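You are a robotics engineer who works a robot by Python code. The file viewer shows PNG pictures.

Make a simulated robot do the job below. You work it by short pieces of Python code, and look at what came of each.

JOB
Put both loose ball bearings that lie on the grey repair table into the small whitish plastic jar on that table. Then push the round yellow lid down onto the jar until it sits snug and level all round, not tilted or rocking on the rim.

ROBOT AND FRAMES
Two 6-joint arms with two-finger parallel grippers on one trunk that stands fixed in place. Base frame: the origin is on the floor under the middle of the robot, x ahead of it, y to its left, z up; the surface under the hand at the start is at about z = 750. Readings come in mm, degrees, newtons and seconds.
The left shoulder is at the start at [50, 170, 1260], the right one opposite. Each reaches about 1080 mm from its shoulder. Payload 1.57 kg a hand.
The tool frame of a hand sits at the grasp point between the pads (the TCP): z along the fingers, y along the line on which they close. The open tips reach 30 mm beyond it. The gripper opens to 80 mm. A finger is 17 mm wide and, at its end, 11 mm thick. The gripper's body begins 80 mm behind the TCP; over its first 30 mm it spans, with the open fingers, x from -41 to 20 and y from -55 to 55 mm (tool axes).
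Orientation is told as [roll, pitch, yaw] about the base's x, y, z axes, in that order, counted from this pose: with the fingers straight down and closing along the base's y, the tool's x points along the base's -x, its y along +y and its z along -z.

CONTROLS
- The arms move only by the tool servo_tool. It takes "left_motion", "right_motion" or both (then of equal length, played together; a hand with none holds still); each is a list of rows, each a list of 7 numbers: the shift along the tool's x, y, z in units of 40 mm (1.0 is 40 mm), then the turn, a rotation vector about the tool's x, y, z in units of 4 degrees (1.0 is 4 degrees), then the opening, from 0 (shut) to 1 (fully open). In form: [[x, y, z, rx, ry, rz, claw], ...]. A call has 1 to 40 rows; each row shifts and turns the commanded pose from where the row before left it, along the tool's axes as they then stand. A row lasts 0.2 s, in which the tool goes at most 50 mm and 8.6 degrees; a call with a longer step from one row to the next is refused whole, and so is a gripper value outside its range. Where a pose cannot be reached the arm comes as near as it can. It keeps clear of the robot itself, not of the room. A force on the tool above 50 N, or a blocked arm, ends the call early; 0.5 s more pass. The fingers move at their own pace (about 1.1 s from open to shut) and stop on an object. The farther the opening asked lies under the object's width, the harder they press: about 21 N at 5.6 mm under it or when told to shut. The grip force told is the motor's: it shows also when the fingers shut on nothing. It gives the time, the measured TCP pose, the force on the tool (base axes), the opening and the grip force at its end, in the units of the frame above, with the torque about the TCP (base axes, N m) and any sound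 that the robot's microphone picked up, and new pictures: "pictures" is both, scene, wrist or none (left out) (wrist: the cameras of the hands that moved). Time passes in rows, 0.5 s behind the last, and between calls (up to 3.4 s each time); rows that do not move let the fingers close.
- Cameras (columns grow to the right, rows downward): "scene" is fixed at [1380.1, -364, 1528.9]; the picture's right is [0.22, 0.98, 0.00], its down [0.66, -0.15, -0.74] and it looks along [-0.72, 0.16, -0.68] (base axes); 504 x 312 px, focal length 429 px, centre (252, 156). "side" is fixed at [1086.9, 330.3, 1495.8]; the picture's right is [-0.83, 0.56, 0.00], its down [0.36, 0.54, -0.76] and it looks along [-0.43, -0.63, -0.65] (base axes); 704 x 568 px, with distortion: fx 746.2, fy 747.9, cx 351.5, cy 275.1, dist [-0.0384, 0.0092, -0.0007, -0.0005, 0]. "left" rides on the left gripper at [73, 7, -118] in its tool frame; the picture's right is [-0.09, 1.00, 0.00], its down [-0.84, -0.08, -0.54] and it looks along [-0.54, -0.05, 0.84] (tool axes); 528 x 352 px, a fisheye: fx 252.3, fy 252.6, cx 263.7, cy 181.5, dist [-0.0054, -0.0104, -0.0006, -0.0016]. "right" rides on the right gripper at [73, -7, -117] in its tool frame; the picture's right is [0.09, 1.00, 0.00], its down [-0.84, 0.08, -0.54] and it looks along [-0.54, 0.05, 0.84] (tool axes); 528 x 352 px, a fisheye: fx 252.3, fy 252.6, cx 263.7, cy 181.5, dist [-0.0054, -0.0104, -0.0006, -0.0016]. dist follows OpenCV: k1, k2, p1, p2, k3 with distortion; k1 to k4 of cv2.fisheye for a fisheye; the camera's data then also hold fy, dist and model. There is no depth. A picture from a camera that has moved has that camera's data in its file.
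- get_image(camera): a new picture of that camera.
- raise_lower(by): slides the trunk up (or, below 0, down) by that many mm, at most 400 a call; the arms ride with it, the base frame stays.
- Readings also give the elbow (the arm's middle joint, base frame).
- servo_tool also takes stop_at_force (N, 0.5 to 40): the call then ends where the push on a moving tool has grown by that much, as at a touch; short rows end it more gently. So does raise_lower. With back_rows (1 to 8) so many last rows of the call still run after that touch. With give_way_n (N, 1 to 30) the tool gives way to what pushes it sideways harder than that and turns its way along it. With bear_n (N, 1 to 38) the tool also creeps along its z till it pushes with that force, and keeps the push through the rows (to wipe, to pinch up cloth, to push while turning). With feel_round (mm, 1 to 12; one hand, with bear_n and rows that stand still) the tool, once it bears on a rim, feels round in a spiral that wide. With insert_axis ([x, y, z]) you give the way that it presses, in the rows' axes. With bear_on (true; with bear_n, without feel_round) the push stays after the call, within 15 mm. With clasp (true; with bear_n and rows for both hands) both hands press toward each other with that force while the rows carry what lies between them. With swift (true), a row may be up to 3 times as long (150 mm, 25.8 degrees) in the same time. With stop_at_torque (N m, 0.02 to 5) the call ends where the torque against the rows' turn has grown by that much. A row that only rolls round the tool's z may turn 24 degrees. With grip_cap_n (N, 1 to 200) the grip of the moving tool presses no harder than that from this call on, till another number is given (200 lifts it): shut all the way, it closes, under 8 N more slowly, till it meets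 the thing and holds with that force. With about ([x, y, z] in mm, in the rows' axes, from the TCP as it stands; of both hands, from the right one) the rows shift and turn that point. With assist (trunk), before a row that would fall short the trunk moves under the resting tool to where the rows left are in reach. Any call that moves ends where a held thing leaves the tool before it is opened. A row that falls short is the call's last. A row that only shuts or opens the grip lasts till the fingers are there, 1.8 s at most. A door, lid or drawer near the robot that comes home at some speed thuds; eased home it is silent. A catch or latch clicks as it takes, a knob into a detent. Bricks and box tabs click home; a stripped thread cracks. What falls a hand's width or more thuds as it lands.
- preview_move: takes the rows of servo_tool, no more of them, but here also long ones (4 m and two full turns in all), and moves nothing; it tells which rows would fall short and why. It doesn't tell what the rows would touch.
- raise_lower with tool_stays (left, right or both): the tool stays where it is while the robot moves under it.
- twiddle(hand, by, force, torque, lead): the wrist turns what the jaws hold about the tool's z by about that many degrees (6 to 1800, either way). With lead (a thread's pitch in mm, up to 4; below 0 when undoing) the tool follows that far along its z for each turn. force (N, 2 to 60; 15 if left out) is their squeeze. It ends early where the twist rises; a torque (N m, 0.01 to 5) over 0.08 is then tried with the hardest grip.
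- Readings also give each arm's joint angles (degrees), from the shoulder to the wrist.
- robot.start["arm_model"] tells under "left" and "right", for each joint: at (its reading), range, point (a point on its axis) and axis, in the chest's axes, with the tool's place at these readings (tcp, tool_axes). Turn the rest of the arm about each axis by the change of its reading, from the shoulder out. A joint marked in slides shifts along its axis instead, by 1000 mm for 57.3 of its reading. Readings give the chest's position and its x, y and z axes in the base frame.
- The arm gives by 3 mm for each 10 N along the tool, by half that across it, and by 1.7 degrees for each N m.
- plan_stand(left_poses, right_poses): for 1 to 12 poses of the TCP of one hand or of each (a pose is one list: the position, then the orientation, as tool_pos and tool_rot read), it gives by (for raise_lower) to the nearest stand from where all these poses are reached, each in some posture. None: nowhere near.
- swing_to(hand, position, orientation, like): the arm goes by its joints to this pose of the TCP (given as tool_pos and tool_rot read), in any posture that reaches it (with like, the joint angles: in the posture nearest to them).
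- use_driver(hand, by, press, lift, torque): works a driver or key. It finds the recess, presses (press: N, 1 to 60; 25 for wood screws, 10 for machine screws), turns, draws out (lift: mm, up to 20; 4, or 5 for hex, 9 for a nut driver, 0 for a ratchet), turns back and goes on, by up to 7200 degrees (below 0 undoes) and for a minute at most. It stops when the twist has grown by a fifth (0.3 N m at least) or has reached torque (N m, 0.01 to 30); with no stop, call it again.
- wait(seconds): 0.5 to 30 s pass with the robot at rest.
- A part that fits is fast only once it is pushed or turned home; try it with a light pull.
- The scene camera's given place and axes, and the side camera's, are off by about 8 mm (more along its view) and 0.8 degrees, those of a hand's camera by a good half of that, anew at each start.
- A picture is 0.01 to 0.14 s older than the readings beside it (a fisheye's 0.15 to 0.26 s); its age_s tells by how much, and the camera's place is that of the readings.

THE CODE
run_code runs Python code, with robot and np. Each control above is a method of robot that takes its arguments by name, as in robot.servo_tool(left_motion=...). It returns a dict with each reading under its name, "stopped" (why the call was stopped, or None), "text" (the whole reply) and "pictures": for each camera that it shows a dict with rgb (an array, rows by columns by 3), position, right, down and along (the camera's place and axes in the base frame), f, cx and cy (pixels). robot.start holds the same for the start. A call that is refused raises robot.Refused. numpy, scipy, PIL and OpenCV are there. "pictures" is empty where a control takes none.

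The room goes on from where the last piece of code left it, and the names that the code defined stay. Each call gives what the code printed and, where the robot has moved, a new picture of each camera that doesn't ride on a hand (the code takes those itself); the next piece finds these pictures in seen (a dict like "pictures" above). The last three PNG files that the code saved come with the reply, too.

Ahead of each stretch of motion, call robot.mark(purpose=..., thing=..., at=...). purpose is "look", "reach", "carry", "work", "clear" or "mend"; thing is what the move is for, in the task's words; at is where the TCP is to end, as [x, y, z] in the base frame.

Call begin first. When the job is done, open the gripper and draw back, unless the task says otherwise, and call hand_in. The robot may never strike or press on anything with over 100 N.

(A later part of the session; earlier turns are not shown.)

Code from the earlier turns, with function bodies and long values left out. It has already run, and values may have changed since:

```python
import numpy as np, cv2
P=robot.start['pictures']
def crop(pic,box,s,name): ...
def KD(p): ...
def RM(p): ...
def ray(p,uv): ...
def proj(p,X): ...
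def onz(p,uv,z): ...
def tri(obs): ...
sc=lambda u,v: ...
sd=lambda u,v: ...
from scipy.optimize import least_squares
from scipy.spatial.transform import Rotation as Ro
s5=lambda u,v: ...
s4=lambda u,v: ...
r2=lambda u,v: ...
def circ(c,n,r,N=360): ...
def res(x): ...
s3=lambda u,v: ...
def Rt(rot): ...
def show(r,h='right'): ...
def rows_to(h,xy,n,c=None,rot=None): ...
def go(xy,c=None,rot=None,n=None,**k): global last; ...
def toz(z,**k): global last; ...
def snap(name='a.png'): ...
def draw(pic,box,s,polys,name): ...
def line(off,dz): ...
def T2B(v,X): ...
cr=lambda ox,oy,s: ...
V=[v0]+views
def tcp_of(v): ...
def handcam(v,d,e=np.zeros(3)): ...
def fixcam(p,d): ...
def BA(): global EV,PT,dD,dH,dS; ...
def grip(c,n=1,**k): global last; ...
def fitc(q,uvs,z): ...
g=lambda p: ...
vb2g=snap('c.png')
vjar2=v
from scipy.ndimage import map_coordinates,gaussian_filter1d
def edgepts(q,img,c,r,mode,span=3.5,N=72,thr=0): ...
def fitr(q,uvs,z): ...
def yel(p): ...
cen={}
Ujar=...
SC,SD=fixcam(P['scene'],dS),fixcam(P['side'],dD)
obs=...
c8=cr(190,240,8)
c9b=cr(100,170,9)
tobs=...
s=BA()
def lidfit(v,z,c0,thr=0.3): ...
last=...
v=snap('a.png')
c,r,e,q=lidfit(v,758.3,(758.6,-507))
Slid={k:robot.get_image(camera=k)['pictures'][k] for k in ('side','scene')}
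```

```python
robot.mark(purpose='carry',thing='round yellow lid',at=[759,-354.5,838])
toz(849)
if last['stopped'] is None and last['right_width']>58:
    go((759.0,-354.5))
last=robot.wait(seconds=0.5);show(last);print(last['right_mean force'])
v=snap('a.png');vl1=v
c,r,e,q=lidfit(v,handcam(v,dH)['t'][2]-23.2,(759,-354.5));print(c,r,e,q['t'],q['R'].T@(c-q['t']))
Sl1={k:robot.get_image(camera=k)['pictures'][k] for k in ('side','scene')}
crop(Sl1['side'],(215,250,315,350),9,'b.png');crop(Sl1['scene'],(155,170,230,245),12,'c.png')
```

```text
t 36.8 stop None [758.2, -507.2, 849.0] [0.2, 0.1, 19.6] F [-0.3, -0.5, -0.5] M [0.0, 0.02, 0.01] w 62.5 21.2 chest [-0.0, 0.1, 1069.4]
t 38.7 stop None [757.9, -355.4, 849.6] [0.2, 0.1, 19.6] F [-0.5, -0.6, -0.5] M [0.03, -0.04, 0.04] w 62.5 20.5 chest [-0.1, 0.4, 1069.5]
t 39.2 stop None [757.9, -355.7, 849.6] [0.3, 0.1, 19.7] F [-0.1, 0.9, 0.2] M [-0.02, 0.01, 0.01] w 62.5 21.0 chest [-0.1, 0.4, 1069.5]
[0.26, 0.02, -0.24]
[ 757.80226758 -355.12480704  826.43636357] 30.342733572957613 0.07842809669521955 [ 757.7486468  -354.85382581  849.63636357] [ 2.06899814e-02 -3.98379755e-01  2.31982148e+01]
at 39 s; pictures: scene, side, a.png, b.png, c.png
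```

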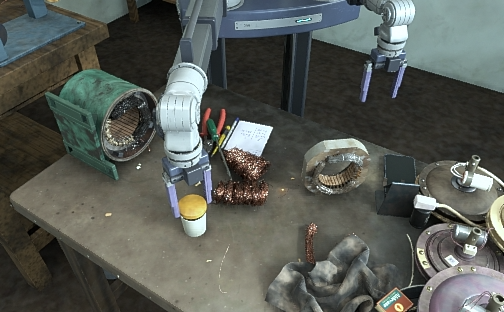

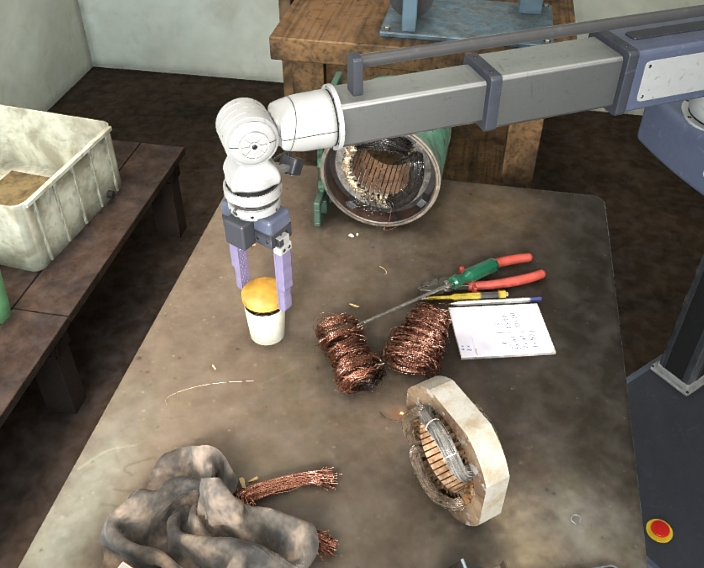

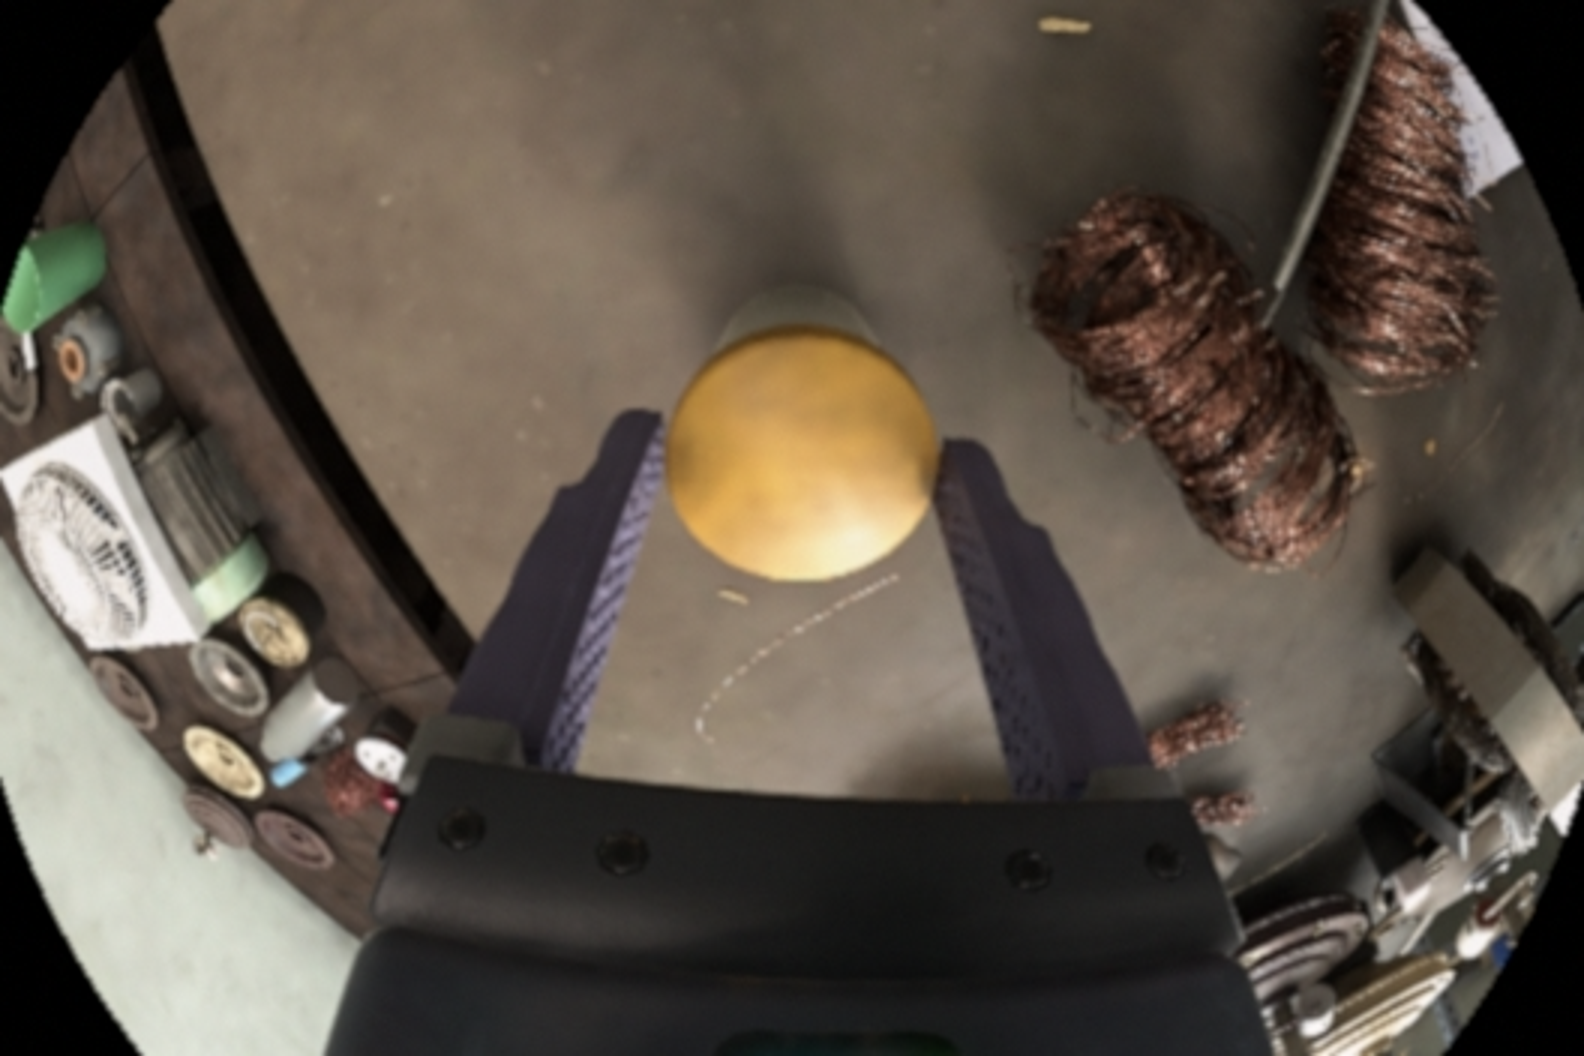

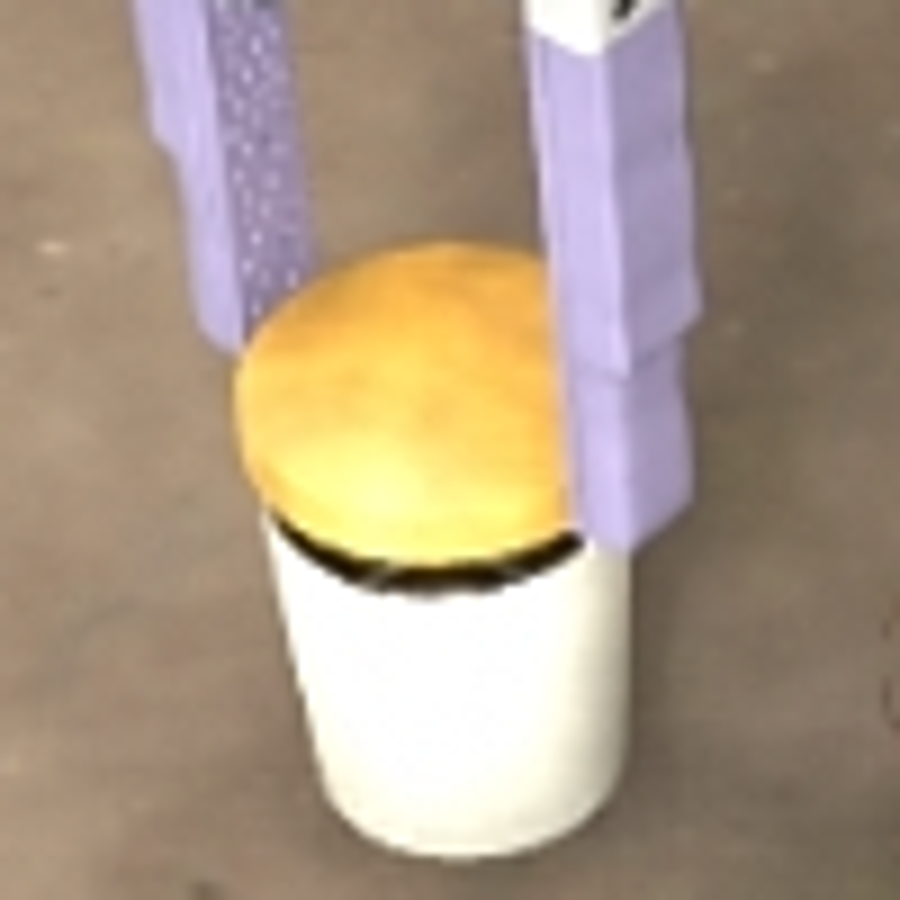

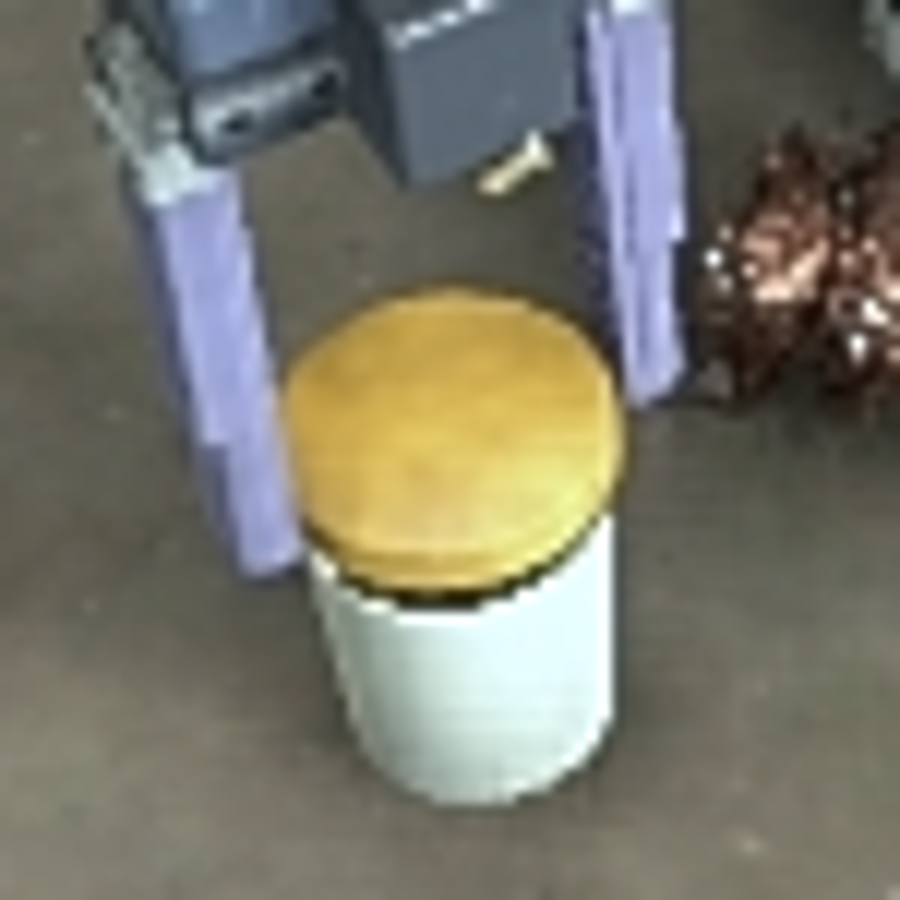

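```python
qj=handcam(vjar2,dH);ZR=807.6
xj,_=fitr(qj,Ujar,ZR);JC=np.array([xj[0],xj[1],ZR]);print('jar (hand frame of ref)',JC,xj[2])
def hp(p):
    a=np.log(g(p)+8);a=cv2.GaussianBlur(a,(0,0),.7)-cv2.GaussianBlur(a,(0,0),4);return a
def relpose(v,show_=False):
    A,B=hp(vjar2),hp(v);q0=handcam(v,dH)
    F=[((1073,27),751.5,1.5),((731,612),751,1),((531,415),750,1),((514,447),750,1),((534,70),750,1),((1441,459),751,1.5),((700,735),750.5,1),((850,610),750.5,1),((930,70),750,1)]
    F+=[(p,790,10) for p in [(1100,260),(1160,250),(1090,330),(1200,310),(1150,380),(1250,370),(1210,450),(1310,420),(1270,520),(1330,500),(1400,330),(1450,250),(1380,230),(1420,130),(1295,298)]]
    F+=[(p,450,100) for p in [(70,360),(222,765),(272,637),(228,680),(285,778),(125,690),(60,280),(120,400),(110,560),(220,815)]]
    M=[]
    for uv,z,sz in F:
        uv=np.array(s3(*uv));gx,gy=np.meshgrid(np.arange(-8,9),np.arange(-8,9));G=np.c_[gx.ravel(),gy.ravel()]+uv
        T=map_coordinates(A,[G[:,1],G[:,0]],order=1,mode='nearest');W=proj(q0,onz(qj,G,z))
        def f(d):
            b=map_coordinates(B,[W[:,1]+d[1],W[:,0]+d[0]],order=3,mode='nearest',prefilter=False);return (b-b.mean())/b.std()-(T-T.mean())/T.std()
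        best=min(((np.sum(f((a,b))**2),a,b) for a in range(-3,4) for b in range(-3,4)))
        r=least_squares(f,np.array(best[1:])+.01,diff_step=None);cc=1-np.mean(r.fun**2)/2
        if cc>.7: M.append((uv,W[len(W)//2]+r.x,z,sz))
    def cam(x):
        q=dict(q0);q['position']=q0['position']+x[:3];Mx=Ro.from_rotvec(np.radians(x[3:6])).as_matrix()@RM(q0);q['right'],q['down'],q['along']=Mx.T;return q
    def f(x):
        q=cam(x);o=[]
        for (a,b,z,sz),dz in zip(M,x[6:]): o+=list((proj(q,onz(qj,a,z+dz*sz))[0]-b)/.15)+[dz]
        return np.r_[o,x[:3]/1.5,x[3:6]/.15]
    r=least_squares(f,np.zeros(6+len(M)),loss='soft_l1');sg=np.sqrt(np.diag(np.linalg.inv(r.jac.T@r.jac)))
    print('n',len(M),'corr',r.x[:6].round(2),'sig',sg[:3].round(2),'rms',np.sqrt(np.mean(r.fun**2)).round(2))
    return cam(r.x),r.x
def lidoff(v):
    q,x=relpose(v);z=q['t'][2]+x[2]-23.2;c=np.array([*q['t'][:2],z]);r=30.5
    for it in range(3):
        U=edgepts(q,v['rgb'][...,0].astype(float),c,r,'edge',span=2.5,thr=.3);y,e=fitr(q,U,z);c[:2]=y[:2];r=y[2]
    print('hand cam: lid',c.round(2),'r',round(r,2),'lid-jar',(c-JC).round(2));return c
lidoff(vl1)
SC,SD=fixcam(P['scene'],dS),fixcam(P['side'],dD)
# fixed cameras: fit a cylinder's outline (yellow mask) to the lid, on the table and now
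def ymask(p):
    a=p['rgb'].astype(float);return a[...,0]-a[...,2]
def outline(q,img,c,r0,r1,h,skip):
    pts3=np.r_[circ(c,[0,0,1],r0,90),circ(np.array(c)-[0,0,h],[0,0,1],r1,90)];uv=proj(q,pts3);out=[]
    for a in np.arange(0,360,6):
        if any(lo<=a<=hi for lo,hi in skip): continue
        n=np.array([np.cos(np.radians(a)),np.sin(np.radians(a))]);p=uv[np.argmax(uv@n)];ts=np.linspace(-2.5,2.5,101)
        pr=map_coordinates(img,[p[1]+ts*n[1],p[0]+ts*n[0]],order=3);d=-gaussian_filter1d(pr,8,order=1,mode='nearest');out.append((n,p@n+ts[np.argmax(d)]))
    return out
def cylfit(S,c,skips,free=False,dims=(30.6,31.2,8.5)):
    x=np.r_[c,dims]
    for it in range(3):
        O=[(q,outline(q,ymask(S[k]),x[:3],*x[3:],skips[k])) for k,q in (('side',SD),('scene',SC))]
        def f(y):
            o=[]
            for q,oo in O:
                uv=proj(q,np.r_[circ(y[:3],[0,0,1],y[3],120),circ(y[:3]-[0,0,y[5]],[0,0,1],y[4],120)]);o+=[(uv@n).max()-d for n,d in oo]
            return np.r_[o,(y[3:]-dims)*(.05 if free else 20)]
        r=least_squares(f,x,loss='soft_l1',f_scale=.15);x=r.x
    return x.round(2),np.median(np.abs(r.fun)).round(2)
sk={'side':[(0,50),(200,235),(295,360)],'scene':[(140,205),(310,355)]}
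x0,e=cylfit(P,[758.3,-506,758.3],{'side':[],'scene':[]},True);print('lid on table',x0,e)
print('lid gripped',cylfit(Slid,[758.3,-506,758.3],sk,dims=x0[3:]))
xl,e=cylfit(Sl1,[758,-355,826],sk,dims=x0[3:]);print('lid now',xl,e)
# jar outline in the fixed cameras
def jarfit(S):
    x=np.array([758.9,-354.5,807.6,28.2,26,58.]);skips={'side':[(0,25),(325,360)],'scene':[]}
    for it in range(3):
        O=[(q,outline(q,g(S[k]),x[:3],*x[3:],skips[k])) for k,q in (('side',SD),('scene',SC))]
        def f(y):
            o=[]
            for q,oo in O:
                uv=proj(q,np.r_[circ(y[:3],[0,0,1],y[3],120),circ(y[:3]-[0,0,y[5]],[0,0,1],y[4],120)]);o+=[(uv@n).max()-d for n,d in oo]
            return o
        r=least_squares(f,x,loss='soft_l1',f_scale=.15);x=r.x
    return x.round(2),np.median(np.abs(r.fun)).round(2)
print('jar start',jarfit(P));xjf,e=jarfit(Slid);print('jar last',xjf,e);print('fixed cams lid-jar',xl[:3]-xjf[:3])
```

```text
jar (hand frame of ref) [ 759.32966646 -354.55360512  807.6       ] 27.41105077624289
n 23 corr [ 0.61  0.06  0.17  0.03  0.01 -0.05] sig [0.23 0.22 0.21] rms 0.75
hand cam: lid [ 758.43 -355.05  826.6 ] r 30.35 lid-jar [-0.9 -0.5 19. ]
lid on table [ 758.61 -505.77  758.6    30.81   29.31   10.04] 0.1
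lid gripped (array([ 758.77, -505.97,  758.89,   30.81,   29.31,   10.04]), np.float64(0.1))
lid now [ 758.85 -353.6   826.48   30.81   29.31   10.04] 0.15
jar start (array([ 759.02, -353.84,  808.09,   28.35,   24.07,   57.96]), np.float64(0.1))
jar last [ 759.   -353.82  808.06   28.36   24.12   57.87] 0.1
fixed cams lid-jar [-0.15  0.22 18.42]
at 39 s; pictures: none, as the robot has not moved
```

```python
def look(tag=None):
    global last,v,SS
    last=robot.wait(seconds=0.5);show(last);print('mean F',last['right_mean force'])
    v=snap('a.png');crop(v,(180,70,360,220),7,'a.png')
    SS={k:robot.get_image(camera=k)['pictures'][k] for k in ('side','scene')}
    crop(SS['side'],(215,250,315,350),9,'b.png');crop(SS['scene'],(155,170,230,245),12,'c.png')
def extra(r): print([l for l in r['text'].split('\n') if not l.startswith(('left','right','chest','trunk','time'))])
toz(837,stop_at_force=5);extra(last)
look()
lidoff(v);print(cylfit(SS,[758.8,-353.7,814],sk,dims=x0[3:]))
```

```text
t 40.7 stop None [757.0, -353.6, 836.7] [0.3, 0.1, 19.7] F [0.0, -0.5, -0.8] M [0.0, 0.0, 0.03] w 62.5 20.9 chest [0.5, -0.7, 1058.8]
[]
t 41.2 stop None [757.2, -353.7, 836.8] [0.3, 0.1, 19.6] F [-0.3, -0.5, -0.3] M [-0.03, -0.02, 0.0] w 62.5 21.4 chest [0.5, -0.7, 1058.8]
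mean F [-0.18, 0.11, 0.19]
n 26 corr [-0.05  0.49  0.76 -0.07  0.01 -0.01] sig [0.16 0.2  0.13] rms 7.1
hand cam: lid [ 758.13 -354.25  814.66] r 30.31 lid-jar [-1.2   0.3   7.06]
(array([ 758.27, -353.36,  815.01,   30.81,   29.31,   10.04]), np.float64(0.18))
at 41 s; pictures: scene, side, a.png, b.png, c.png
```

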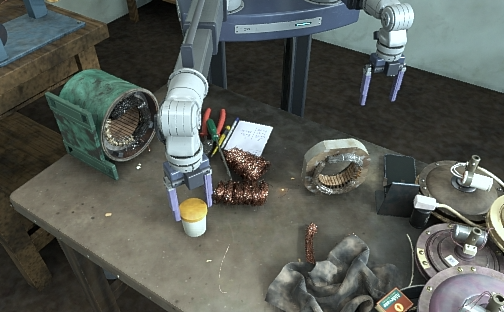

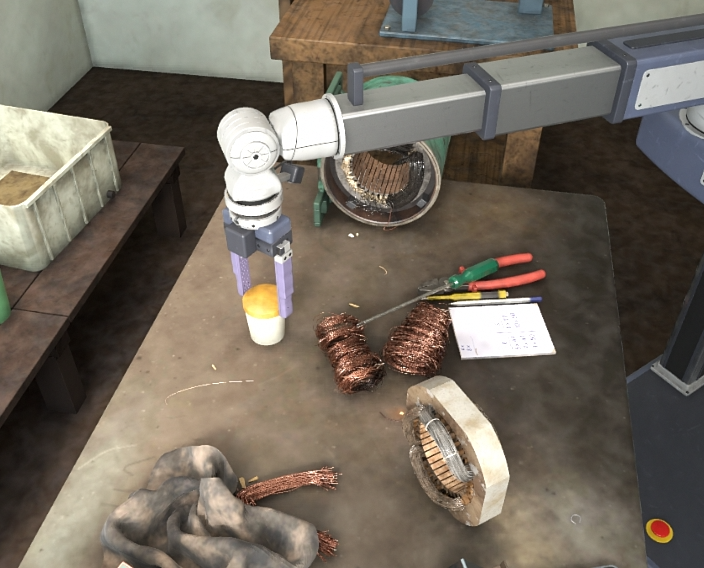

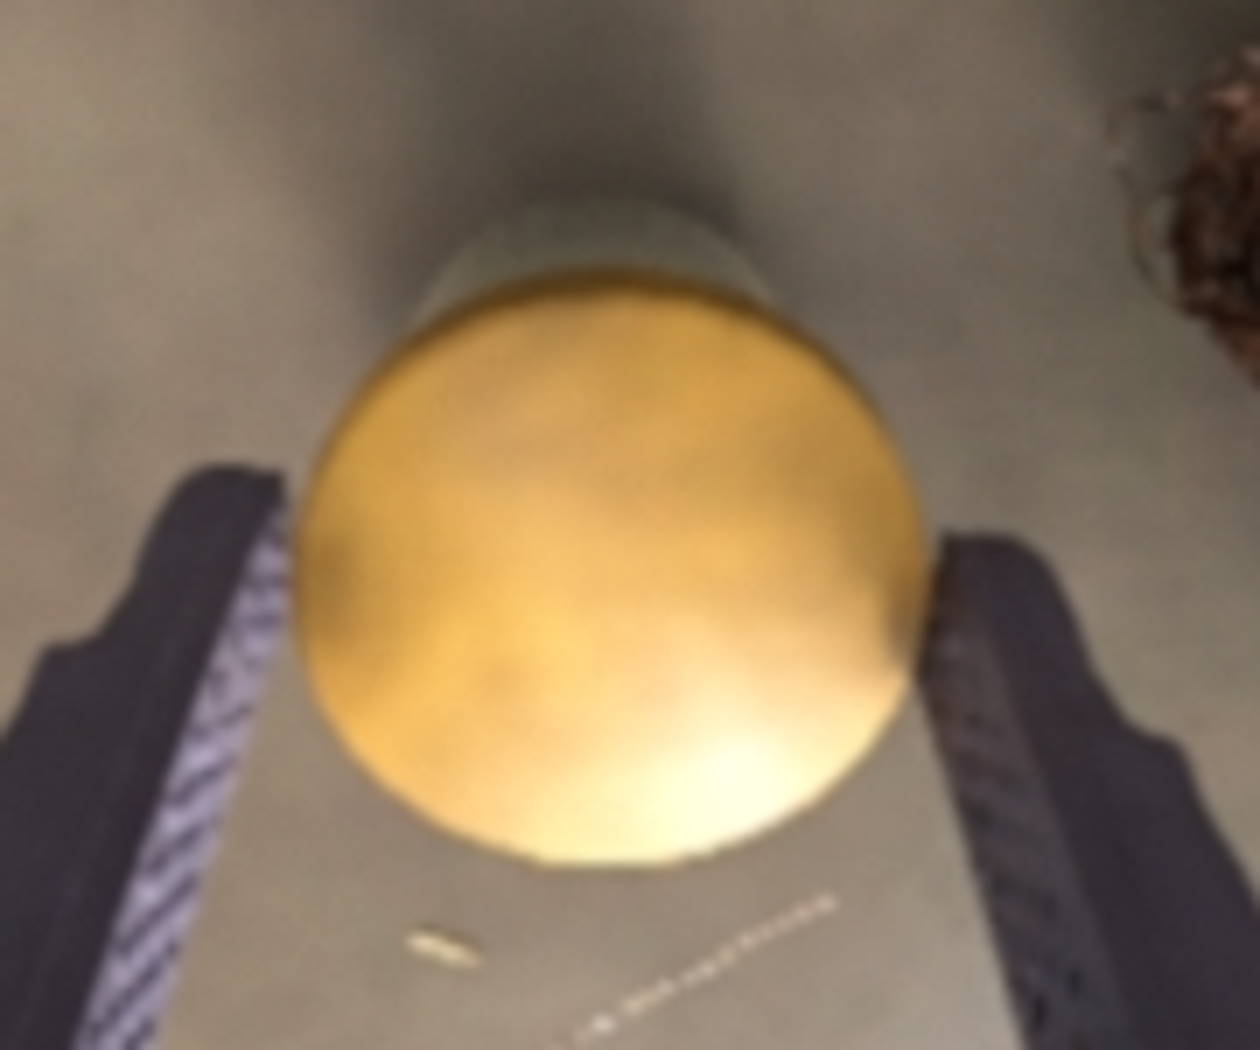

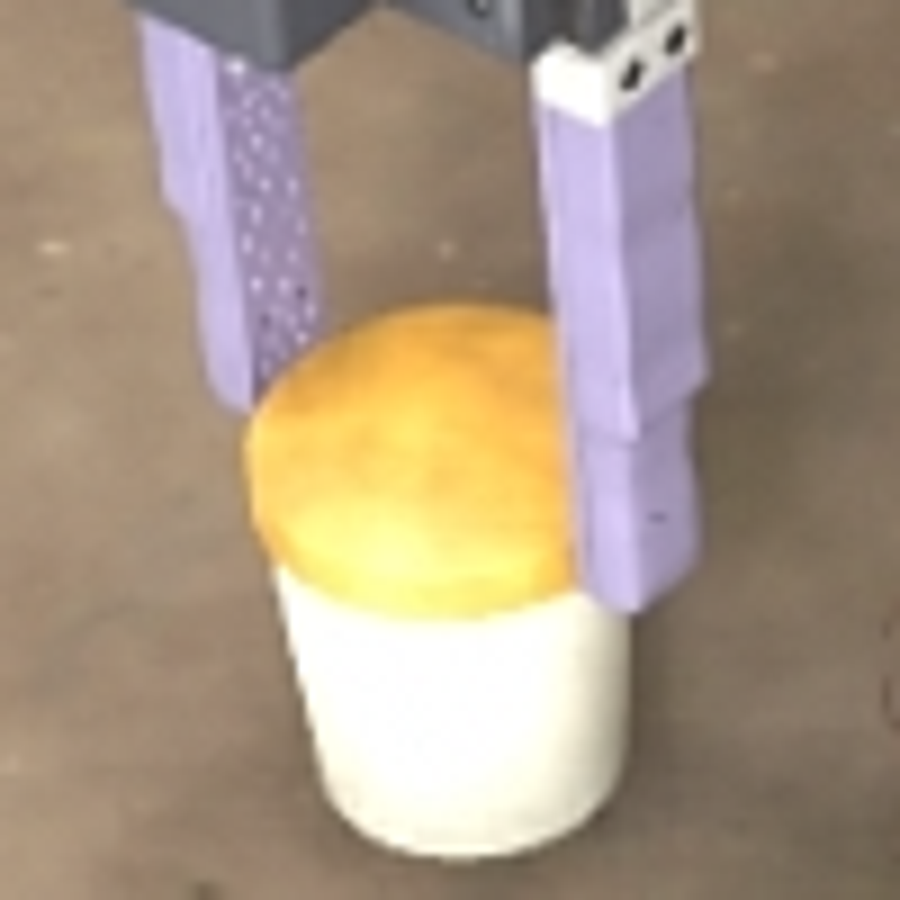

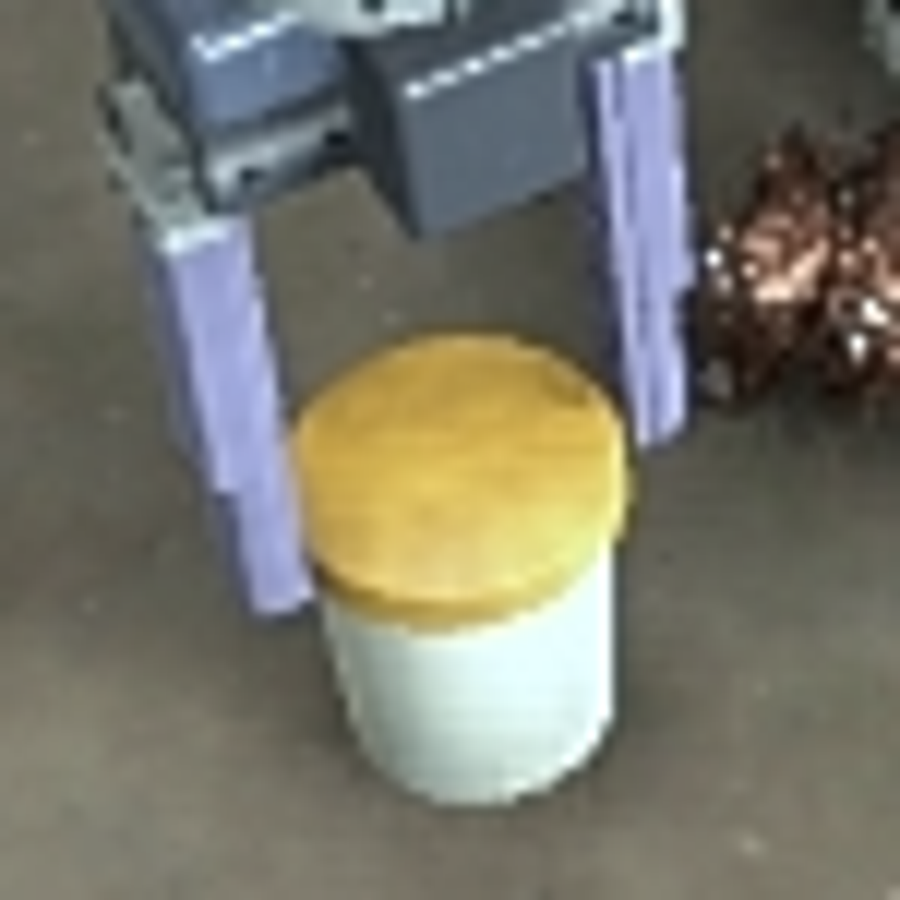

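```python
robot.mark(purpose='work',thing='round yellow lid',at=[758,-354,832])
last=robot.raise_lower(by=-11,stop_at_force=20);show(last);extra(last)
look();extra(last)
lidoff(v);print(cylfit(SS,[758.8,-353.7,810],sk,dims=x0[3:]))
```

```text
t 42.8 stop the force on the tool changed by as much as was asked; the commanded pose is now the measured one [756.9, -353.0, 828.2] [0.0, 0.0, 19.6] F [-0.7, 0.0, 18.6] M [0.0, 0.03, 0.01] w 62.5 20.9 chest [-0.5, 1.6, 1046.7]
['stopped: the force on the tool changed by as much as was asked; the commanded pose is now the measured one']
t 43.3 stop None [756.9, -352.9, 828.2] [-0.1, -0.1, 19.5] F [0.1, 0.2, 19.0] M [0.01, 0.03, 0.02] w 62.5 20.8 chest [-0.6, 1.6, 1046.7]
mean F [-0.09, -0.23, 19.05]
[]
n 23 corr [ 0.25  0.14  0.46 -0.12 -0.03  0.06] sig [0.24 0.28 0.19] rms 1.25
hand cam: lid [ 759.46 -352.99  805.13] r 31.25 lid-jar [ 0.13  1.56 -2.47]
(array([ 757.56, -353.35,  809.34,   30.81,   29.31,   10.04]), np.float64(0.2))
at 43 s; pictures: scene, side, a.png, b.png, c.png
```

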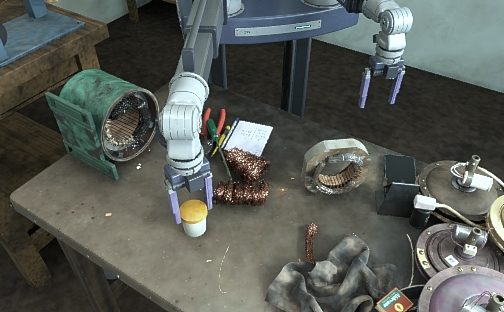

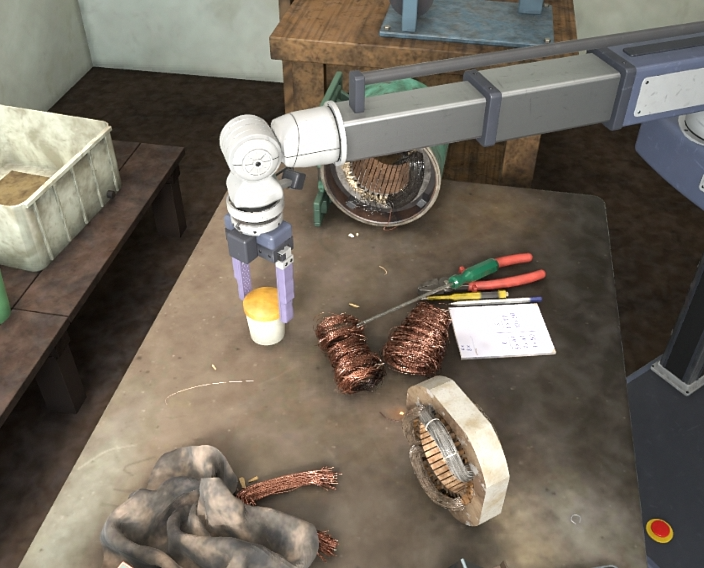

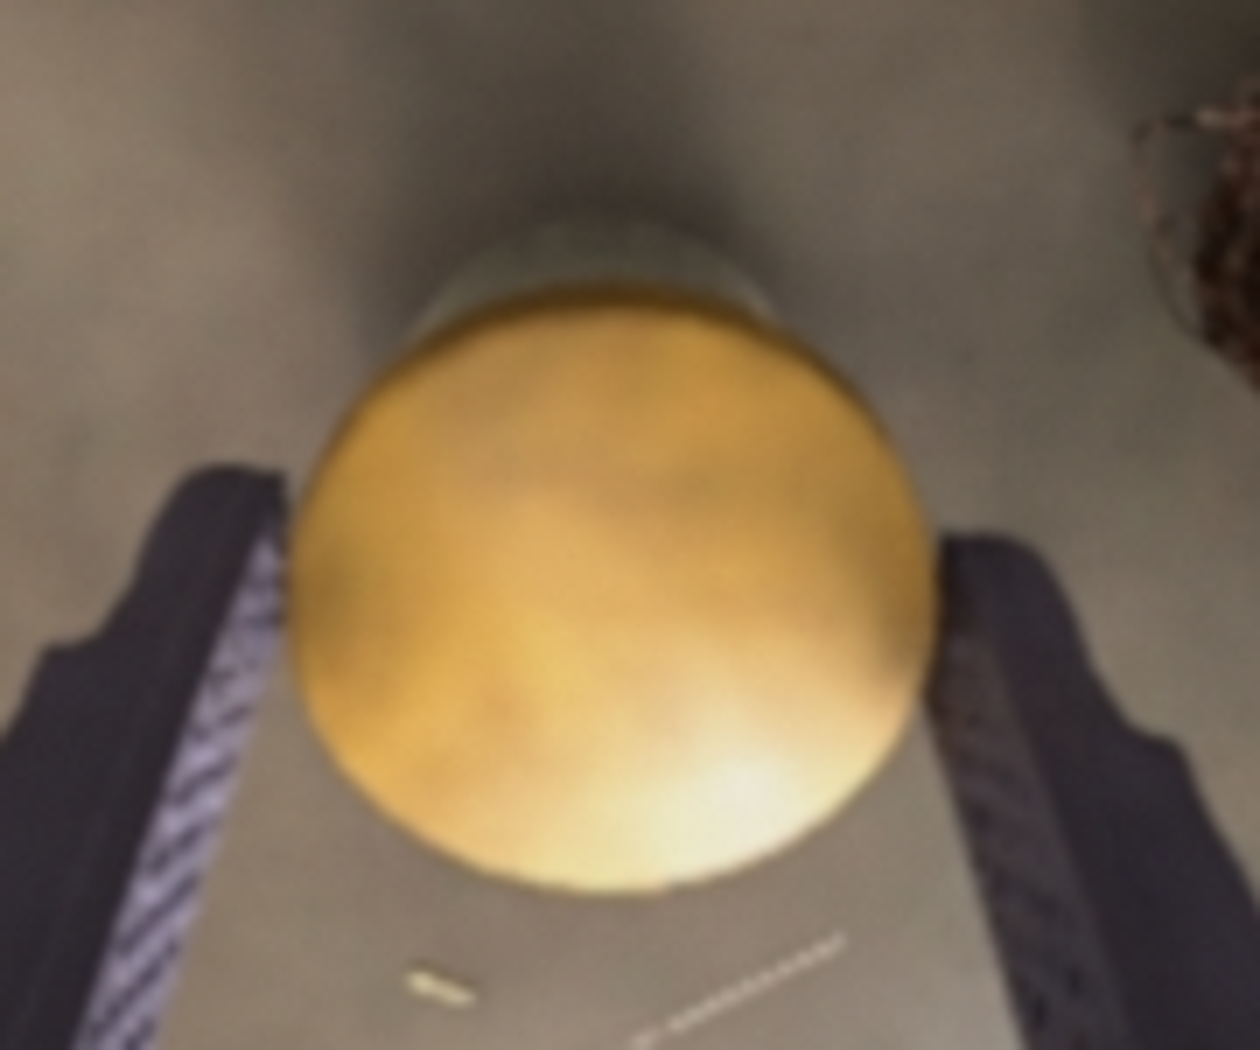

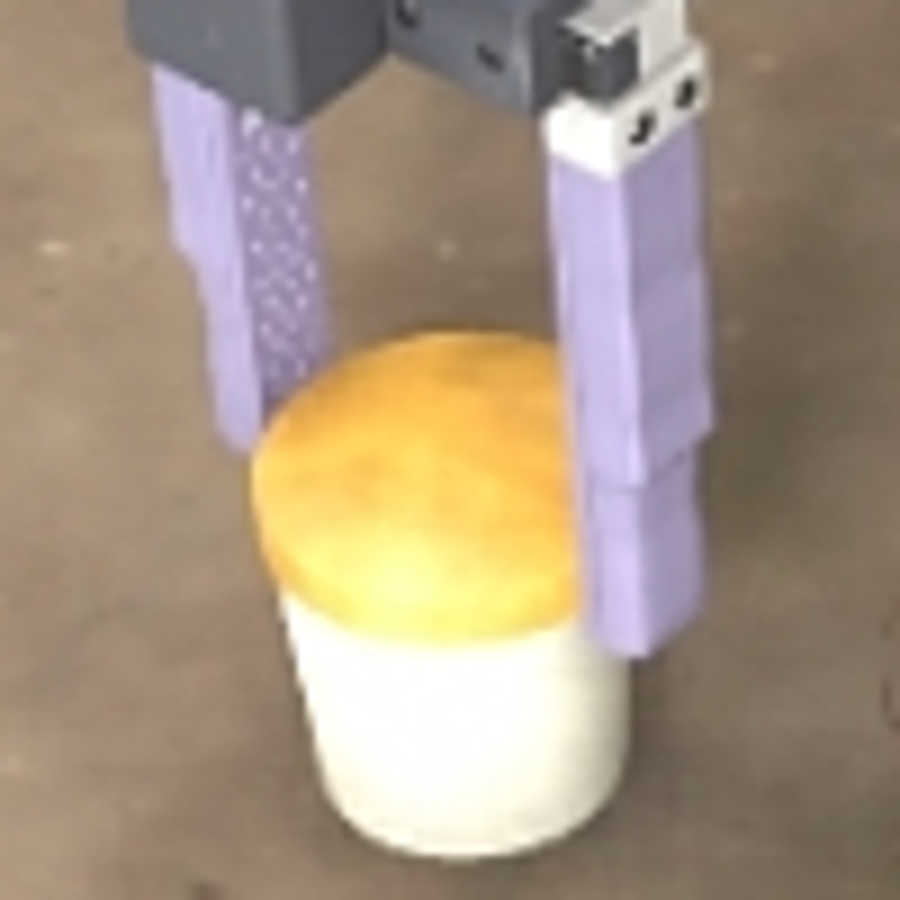

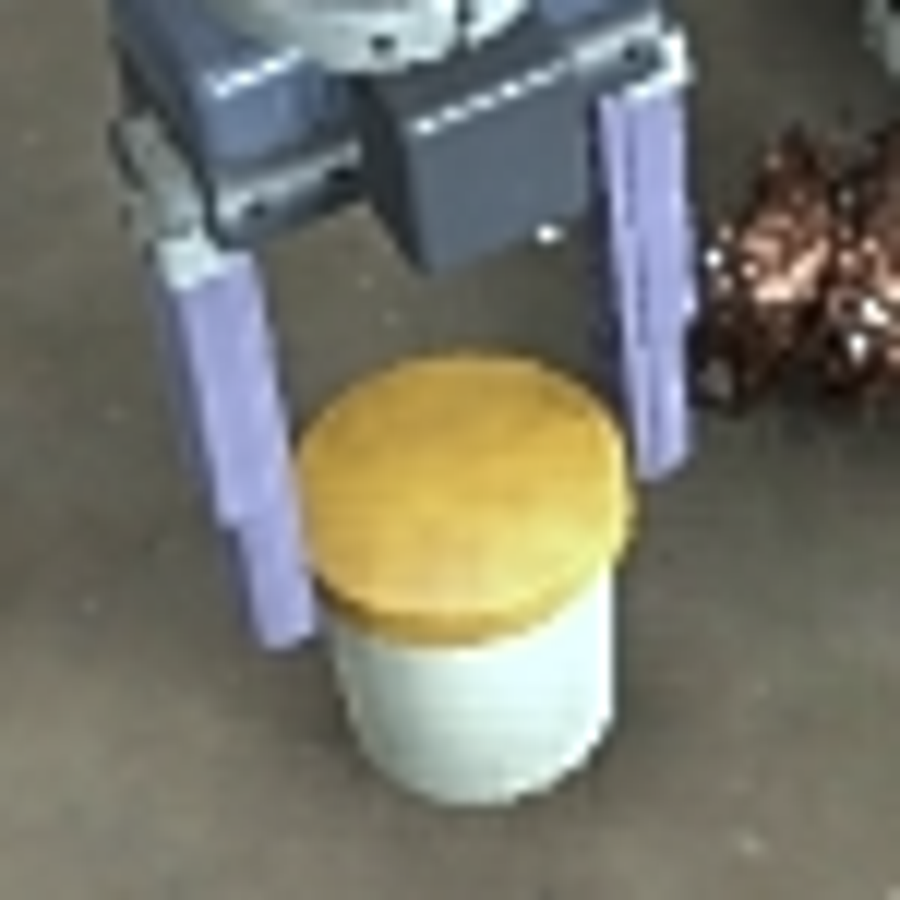

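```python
Spress=SS;vpress=v
robot.mark(purpose='work',thing='round yellow lid',at=[757,-353.5,833])
last=robot.raise_lower(by=7);show(last);extra(last)
look();extra(last)
lidoff(v);print(cylfit(SS,[758.8,-353.7,813],sk,dims=x0[3:]))
def jarshift(SA,SB):
    for k,box in (('side',(246,328,288,350)),('scene',(180,227,210,241))):
        a=g(SA[k])[box[1]:box[3],box[0]:box[2]];b=g(SB[k])[box[1]:box[3],box[0]:box[2]]
        print(k,'jar foot shift px',cv2.findTransformECC(a,b,np.eye(2,3,dtype=np.float32),cv2.MOTION_TRANSLATION)[1][:,2].round(2))
jarshift(Slid,Spress);jarshift(Slid,SS)
```

```text
t 44.1 stop None [757.8, -354.5, 832.8] [-0.1, -0.1, 19.5] F [0.4, 1.0, 0.3] M [0.03, 0.01, -0.03] w 62.5 20.9 chest [-0.8, -0.9, 1054.1]
[]
t 44.7 stop None [757.7, -354.7, 832.8] [0.0, 0.0, 19.5] F [-0.8, -0.4, 0.9] M [-0.03, 0.03, -0.02] w 62.5 21.1 chest [-0.8, -0.9, 1054.1]
mean F [0.24, -0.29, -0.05]
[]
n 27 corr [-0.13 -0.05  0.79  0.   -0.09  0.03] sig [0.15 0.19 0.15] rms 7.16
hand cam: lid [ 760.32 -353.85  811.28] r 31.28 lid-jar [0.99 0.7  3.68]
(array([ 758.31, -353.88,  815.76,   30.81,   29.31,   10.04]), np.float64(0.2))
side jar foot shift px [0.11 0.05]
scene jar foot shift px [-0.01  0.02]
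side jar foot shift px [0.05 0.01]
scene jar foot shift px [-0.01 -0.02]
at 45 s; pictures: scene, side, a.png, b.png, c.png
```

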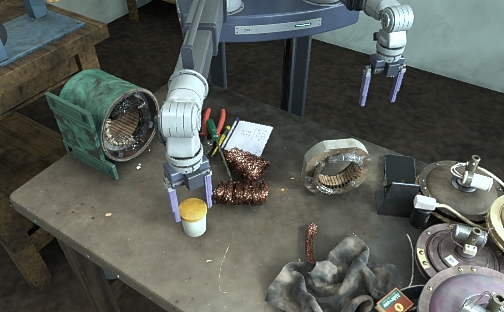

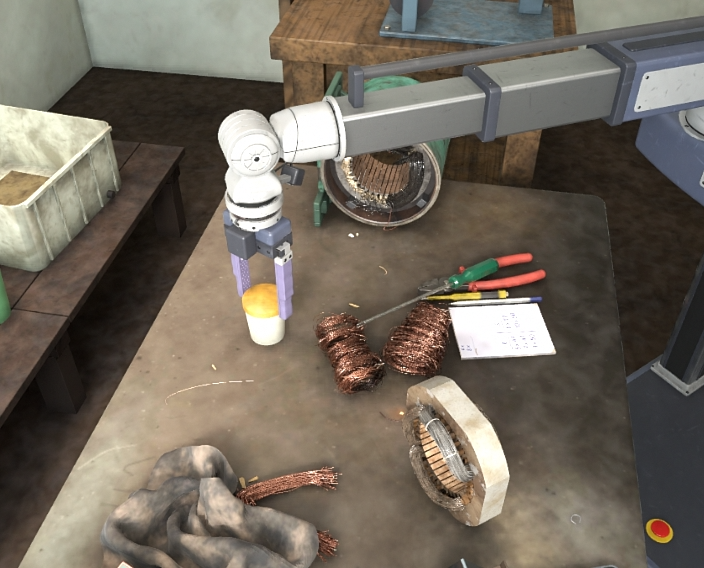

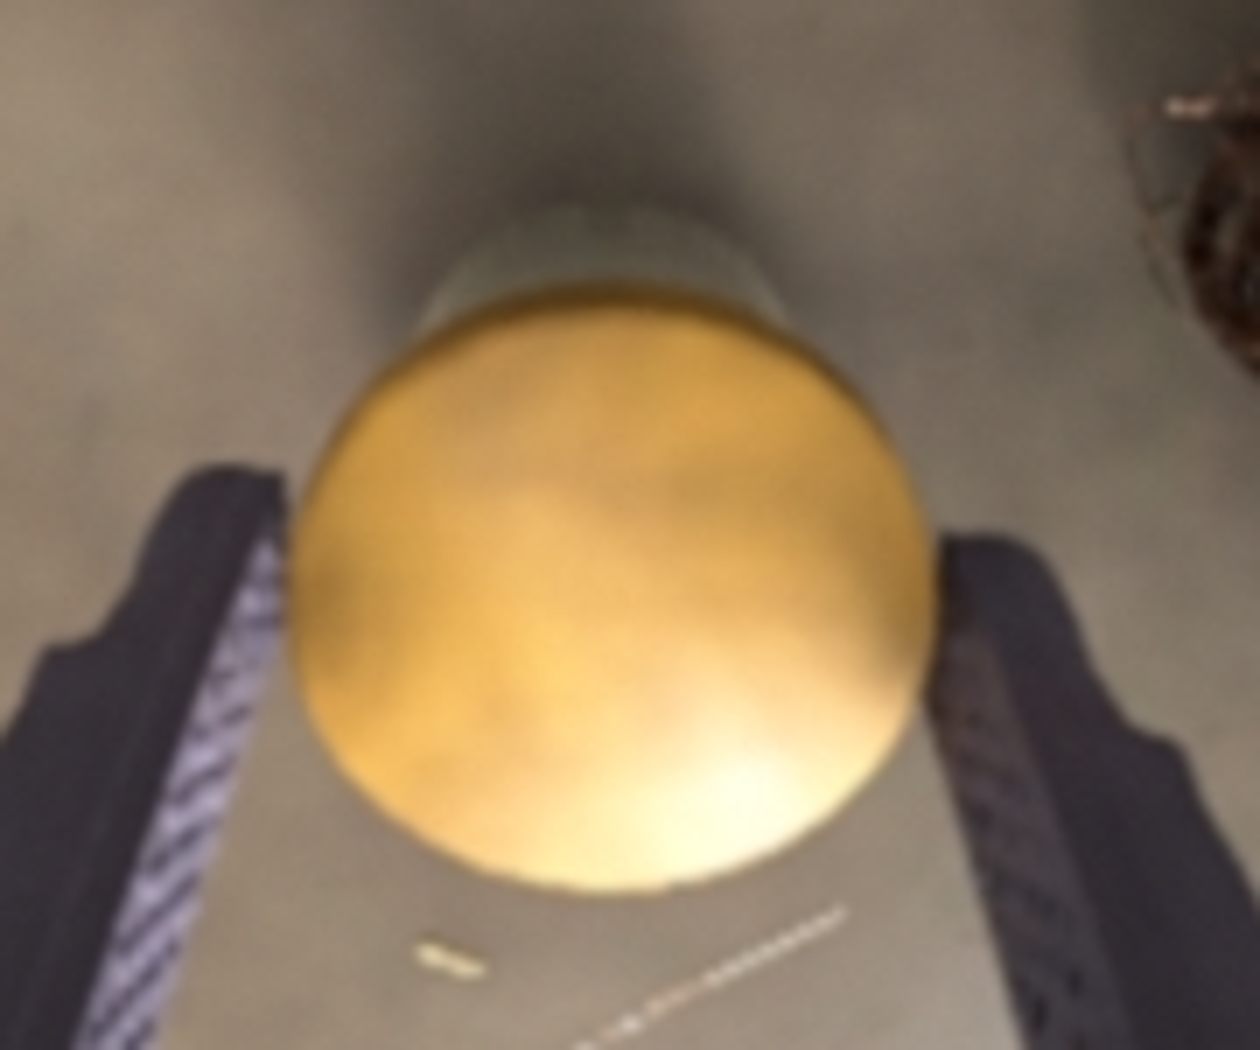

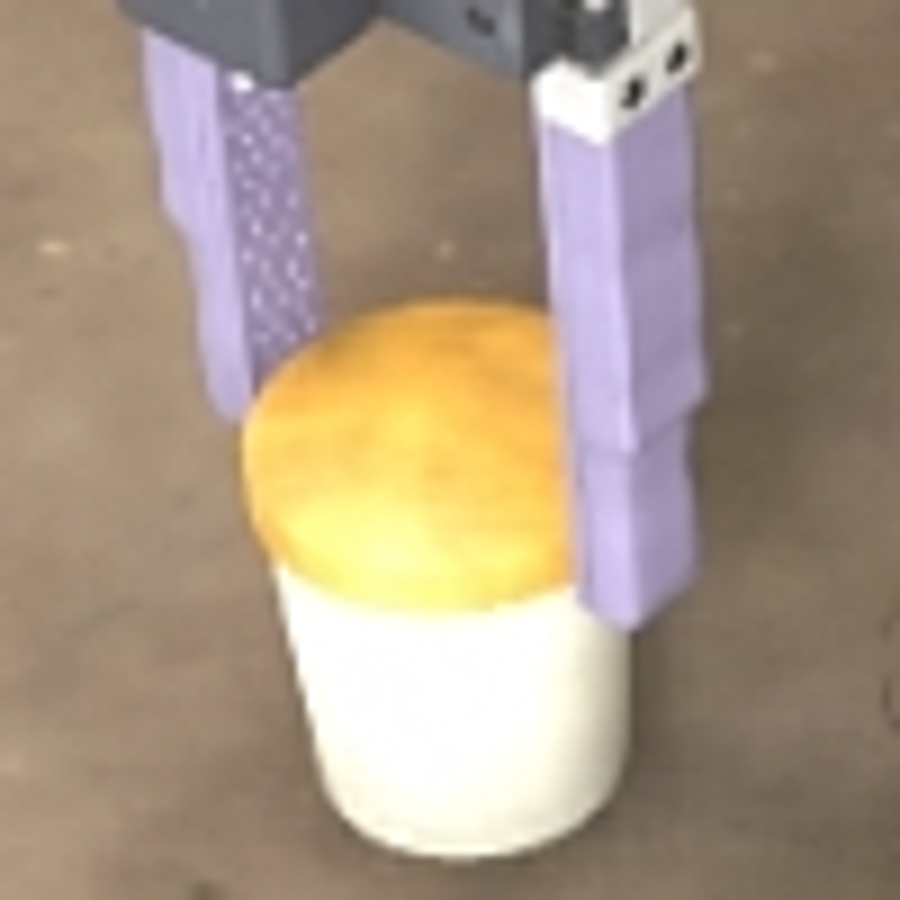

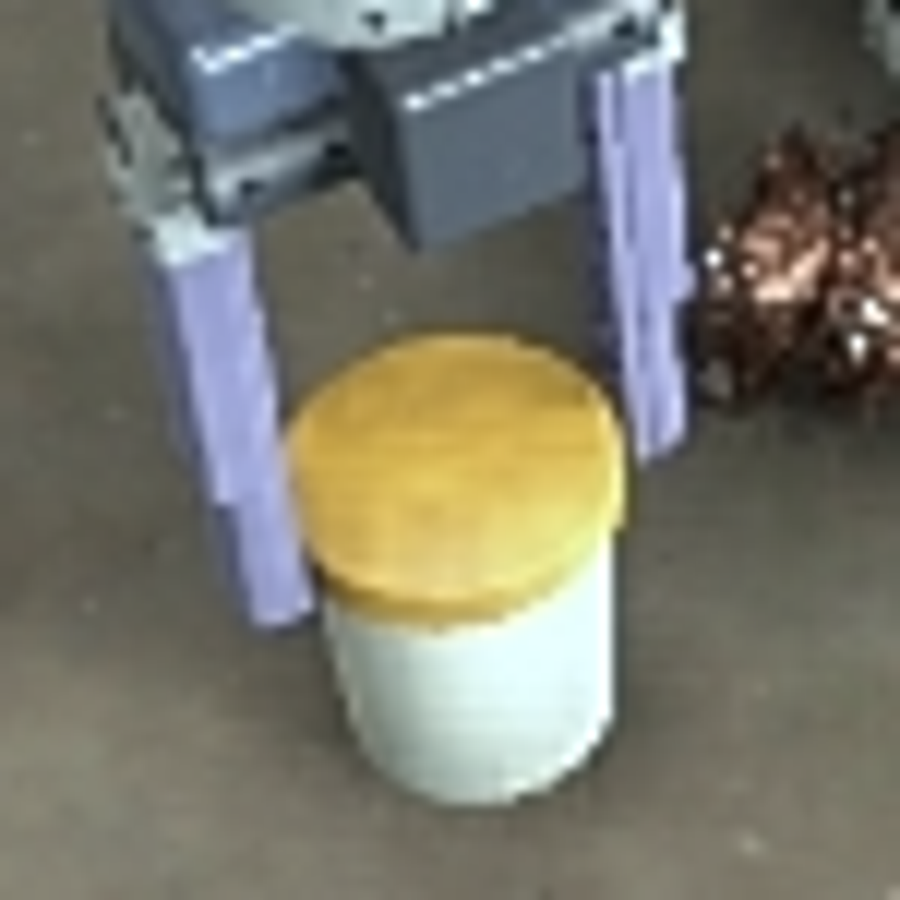

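```python
robot.mark(purpose='mend',thing='round yellow lid',at=[758.8,-354.5,829])
last=robot.raise_lower(by=10);show(last);extra(last)
def nudge(dx,dy,n=2):
    p=last['right_tool_pos'];return go((p[0]+dx,p[1]+dy),n=n)
def lidoff(v):
    q,x=relpose(v);z=q['t'][2]+x[2]-18.8;c=np.array([*q['t'][:2],z]);r=30.4
    for it in range(3):
        U=edgepts(q,v['rgb'][...,0].astype(float),c,r,'edge',span=2.5,thr=.3);y,e=fitr(q,U,z);c[:2]=y[:2];r=y[2]
    c=q['position']+(c-q['position'])*30.33/r
    print('hand cam: lid',c.round(2),'r',round(r,2),'lid-jar',(c-JC).round(2));return c-JC
def both(z):
    a=lidoff(v);b=cylfit(SS,[758.8,-353.7,z],sk,dims=x0[3:])[0][:3]-xjf[:3];print('fixed',b.round(2));return (a+b)/2
look();o=both(825.7);print(o)
```

```text
t 45.3 stop None [757.8, -354.0, 844.3] [0.0, 0.0, 19.5] F [-0.1, -0.4, 0.7] M [0.01, 0.01, 0.03] w 62.5 21.1 chest [0.4, 0.3, 1064.3]
[]
t 45.9 stop None [759.1, -354.6, 843.9] [0.0, 0.0, 19.5] F [0.4, -0.5, 0.5] M [-0.03, 0.02, 0.01] w 62.5 20.7 chest [0.6, 0.3, 1063.8]
mean F [0.15, 0.11, -0.43]
n 25 corr [-0.96  0.28 -0.01 -0.04  0.03  0.04] sig [0.19 0.18 0.16] rms 1.66
hand cam: lid [ 758.74 -355.    824.96] r 30.29 lid-jar [-0.59 -0.45 17.36]
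fixed [ 0.25  0.04 16.67]
[-0.16751405 -0.20535336 17.01515316]
at 46 s; pictures: scene, side, a.png, b.png, c.png
```

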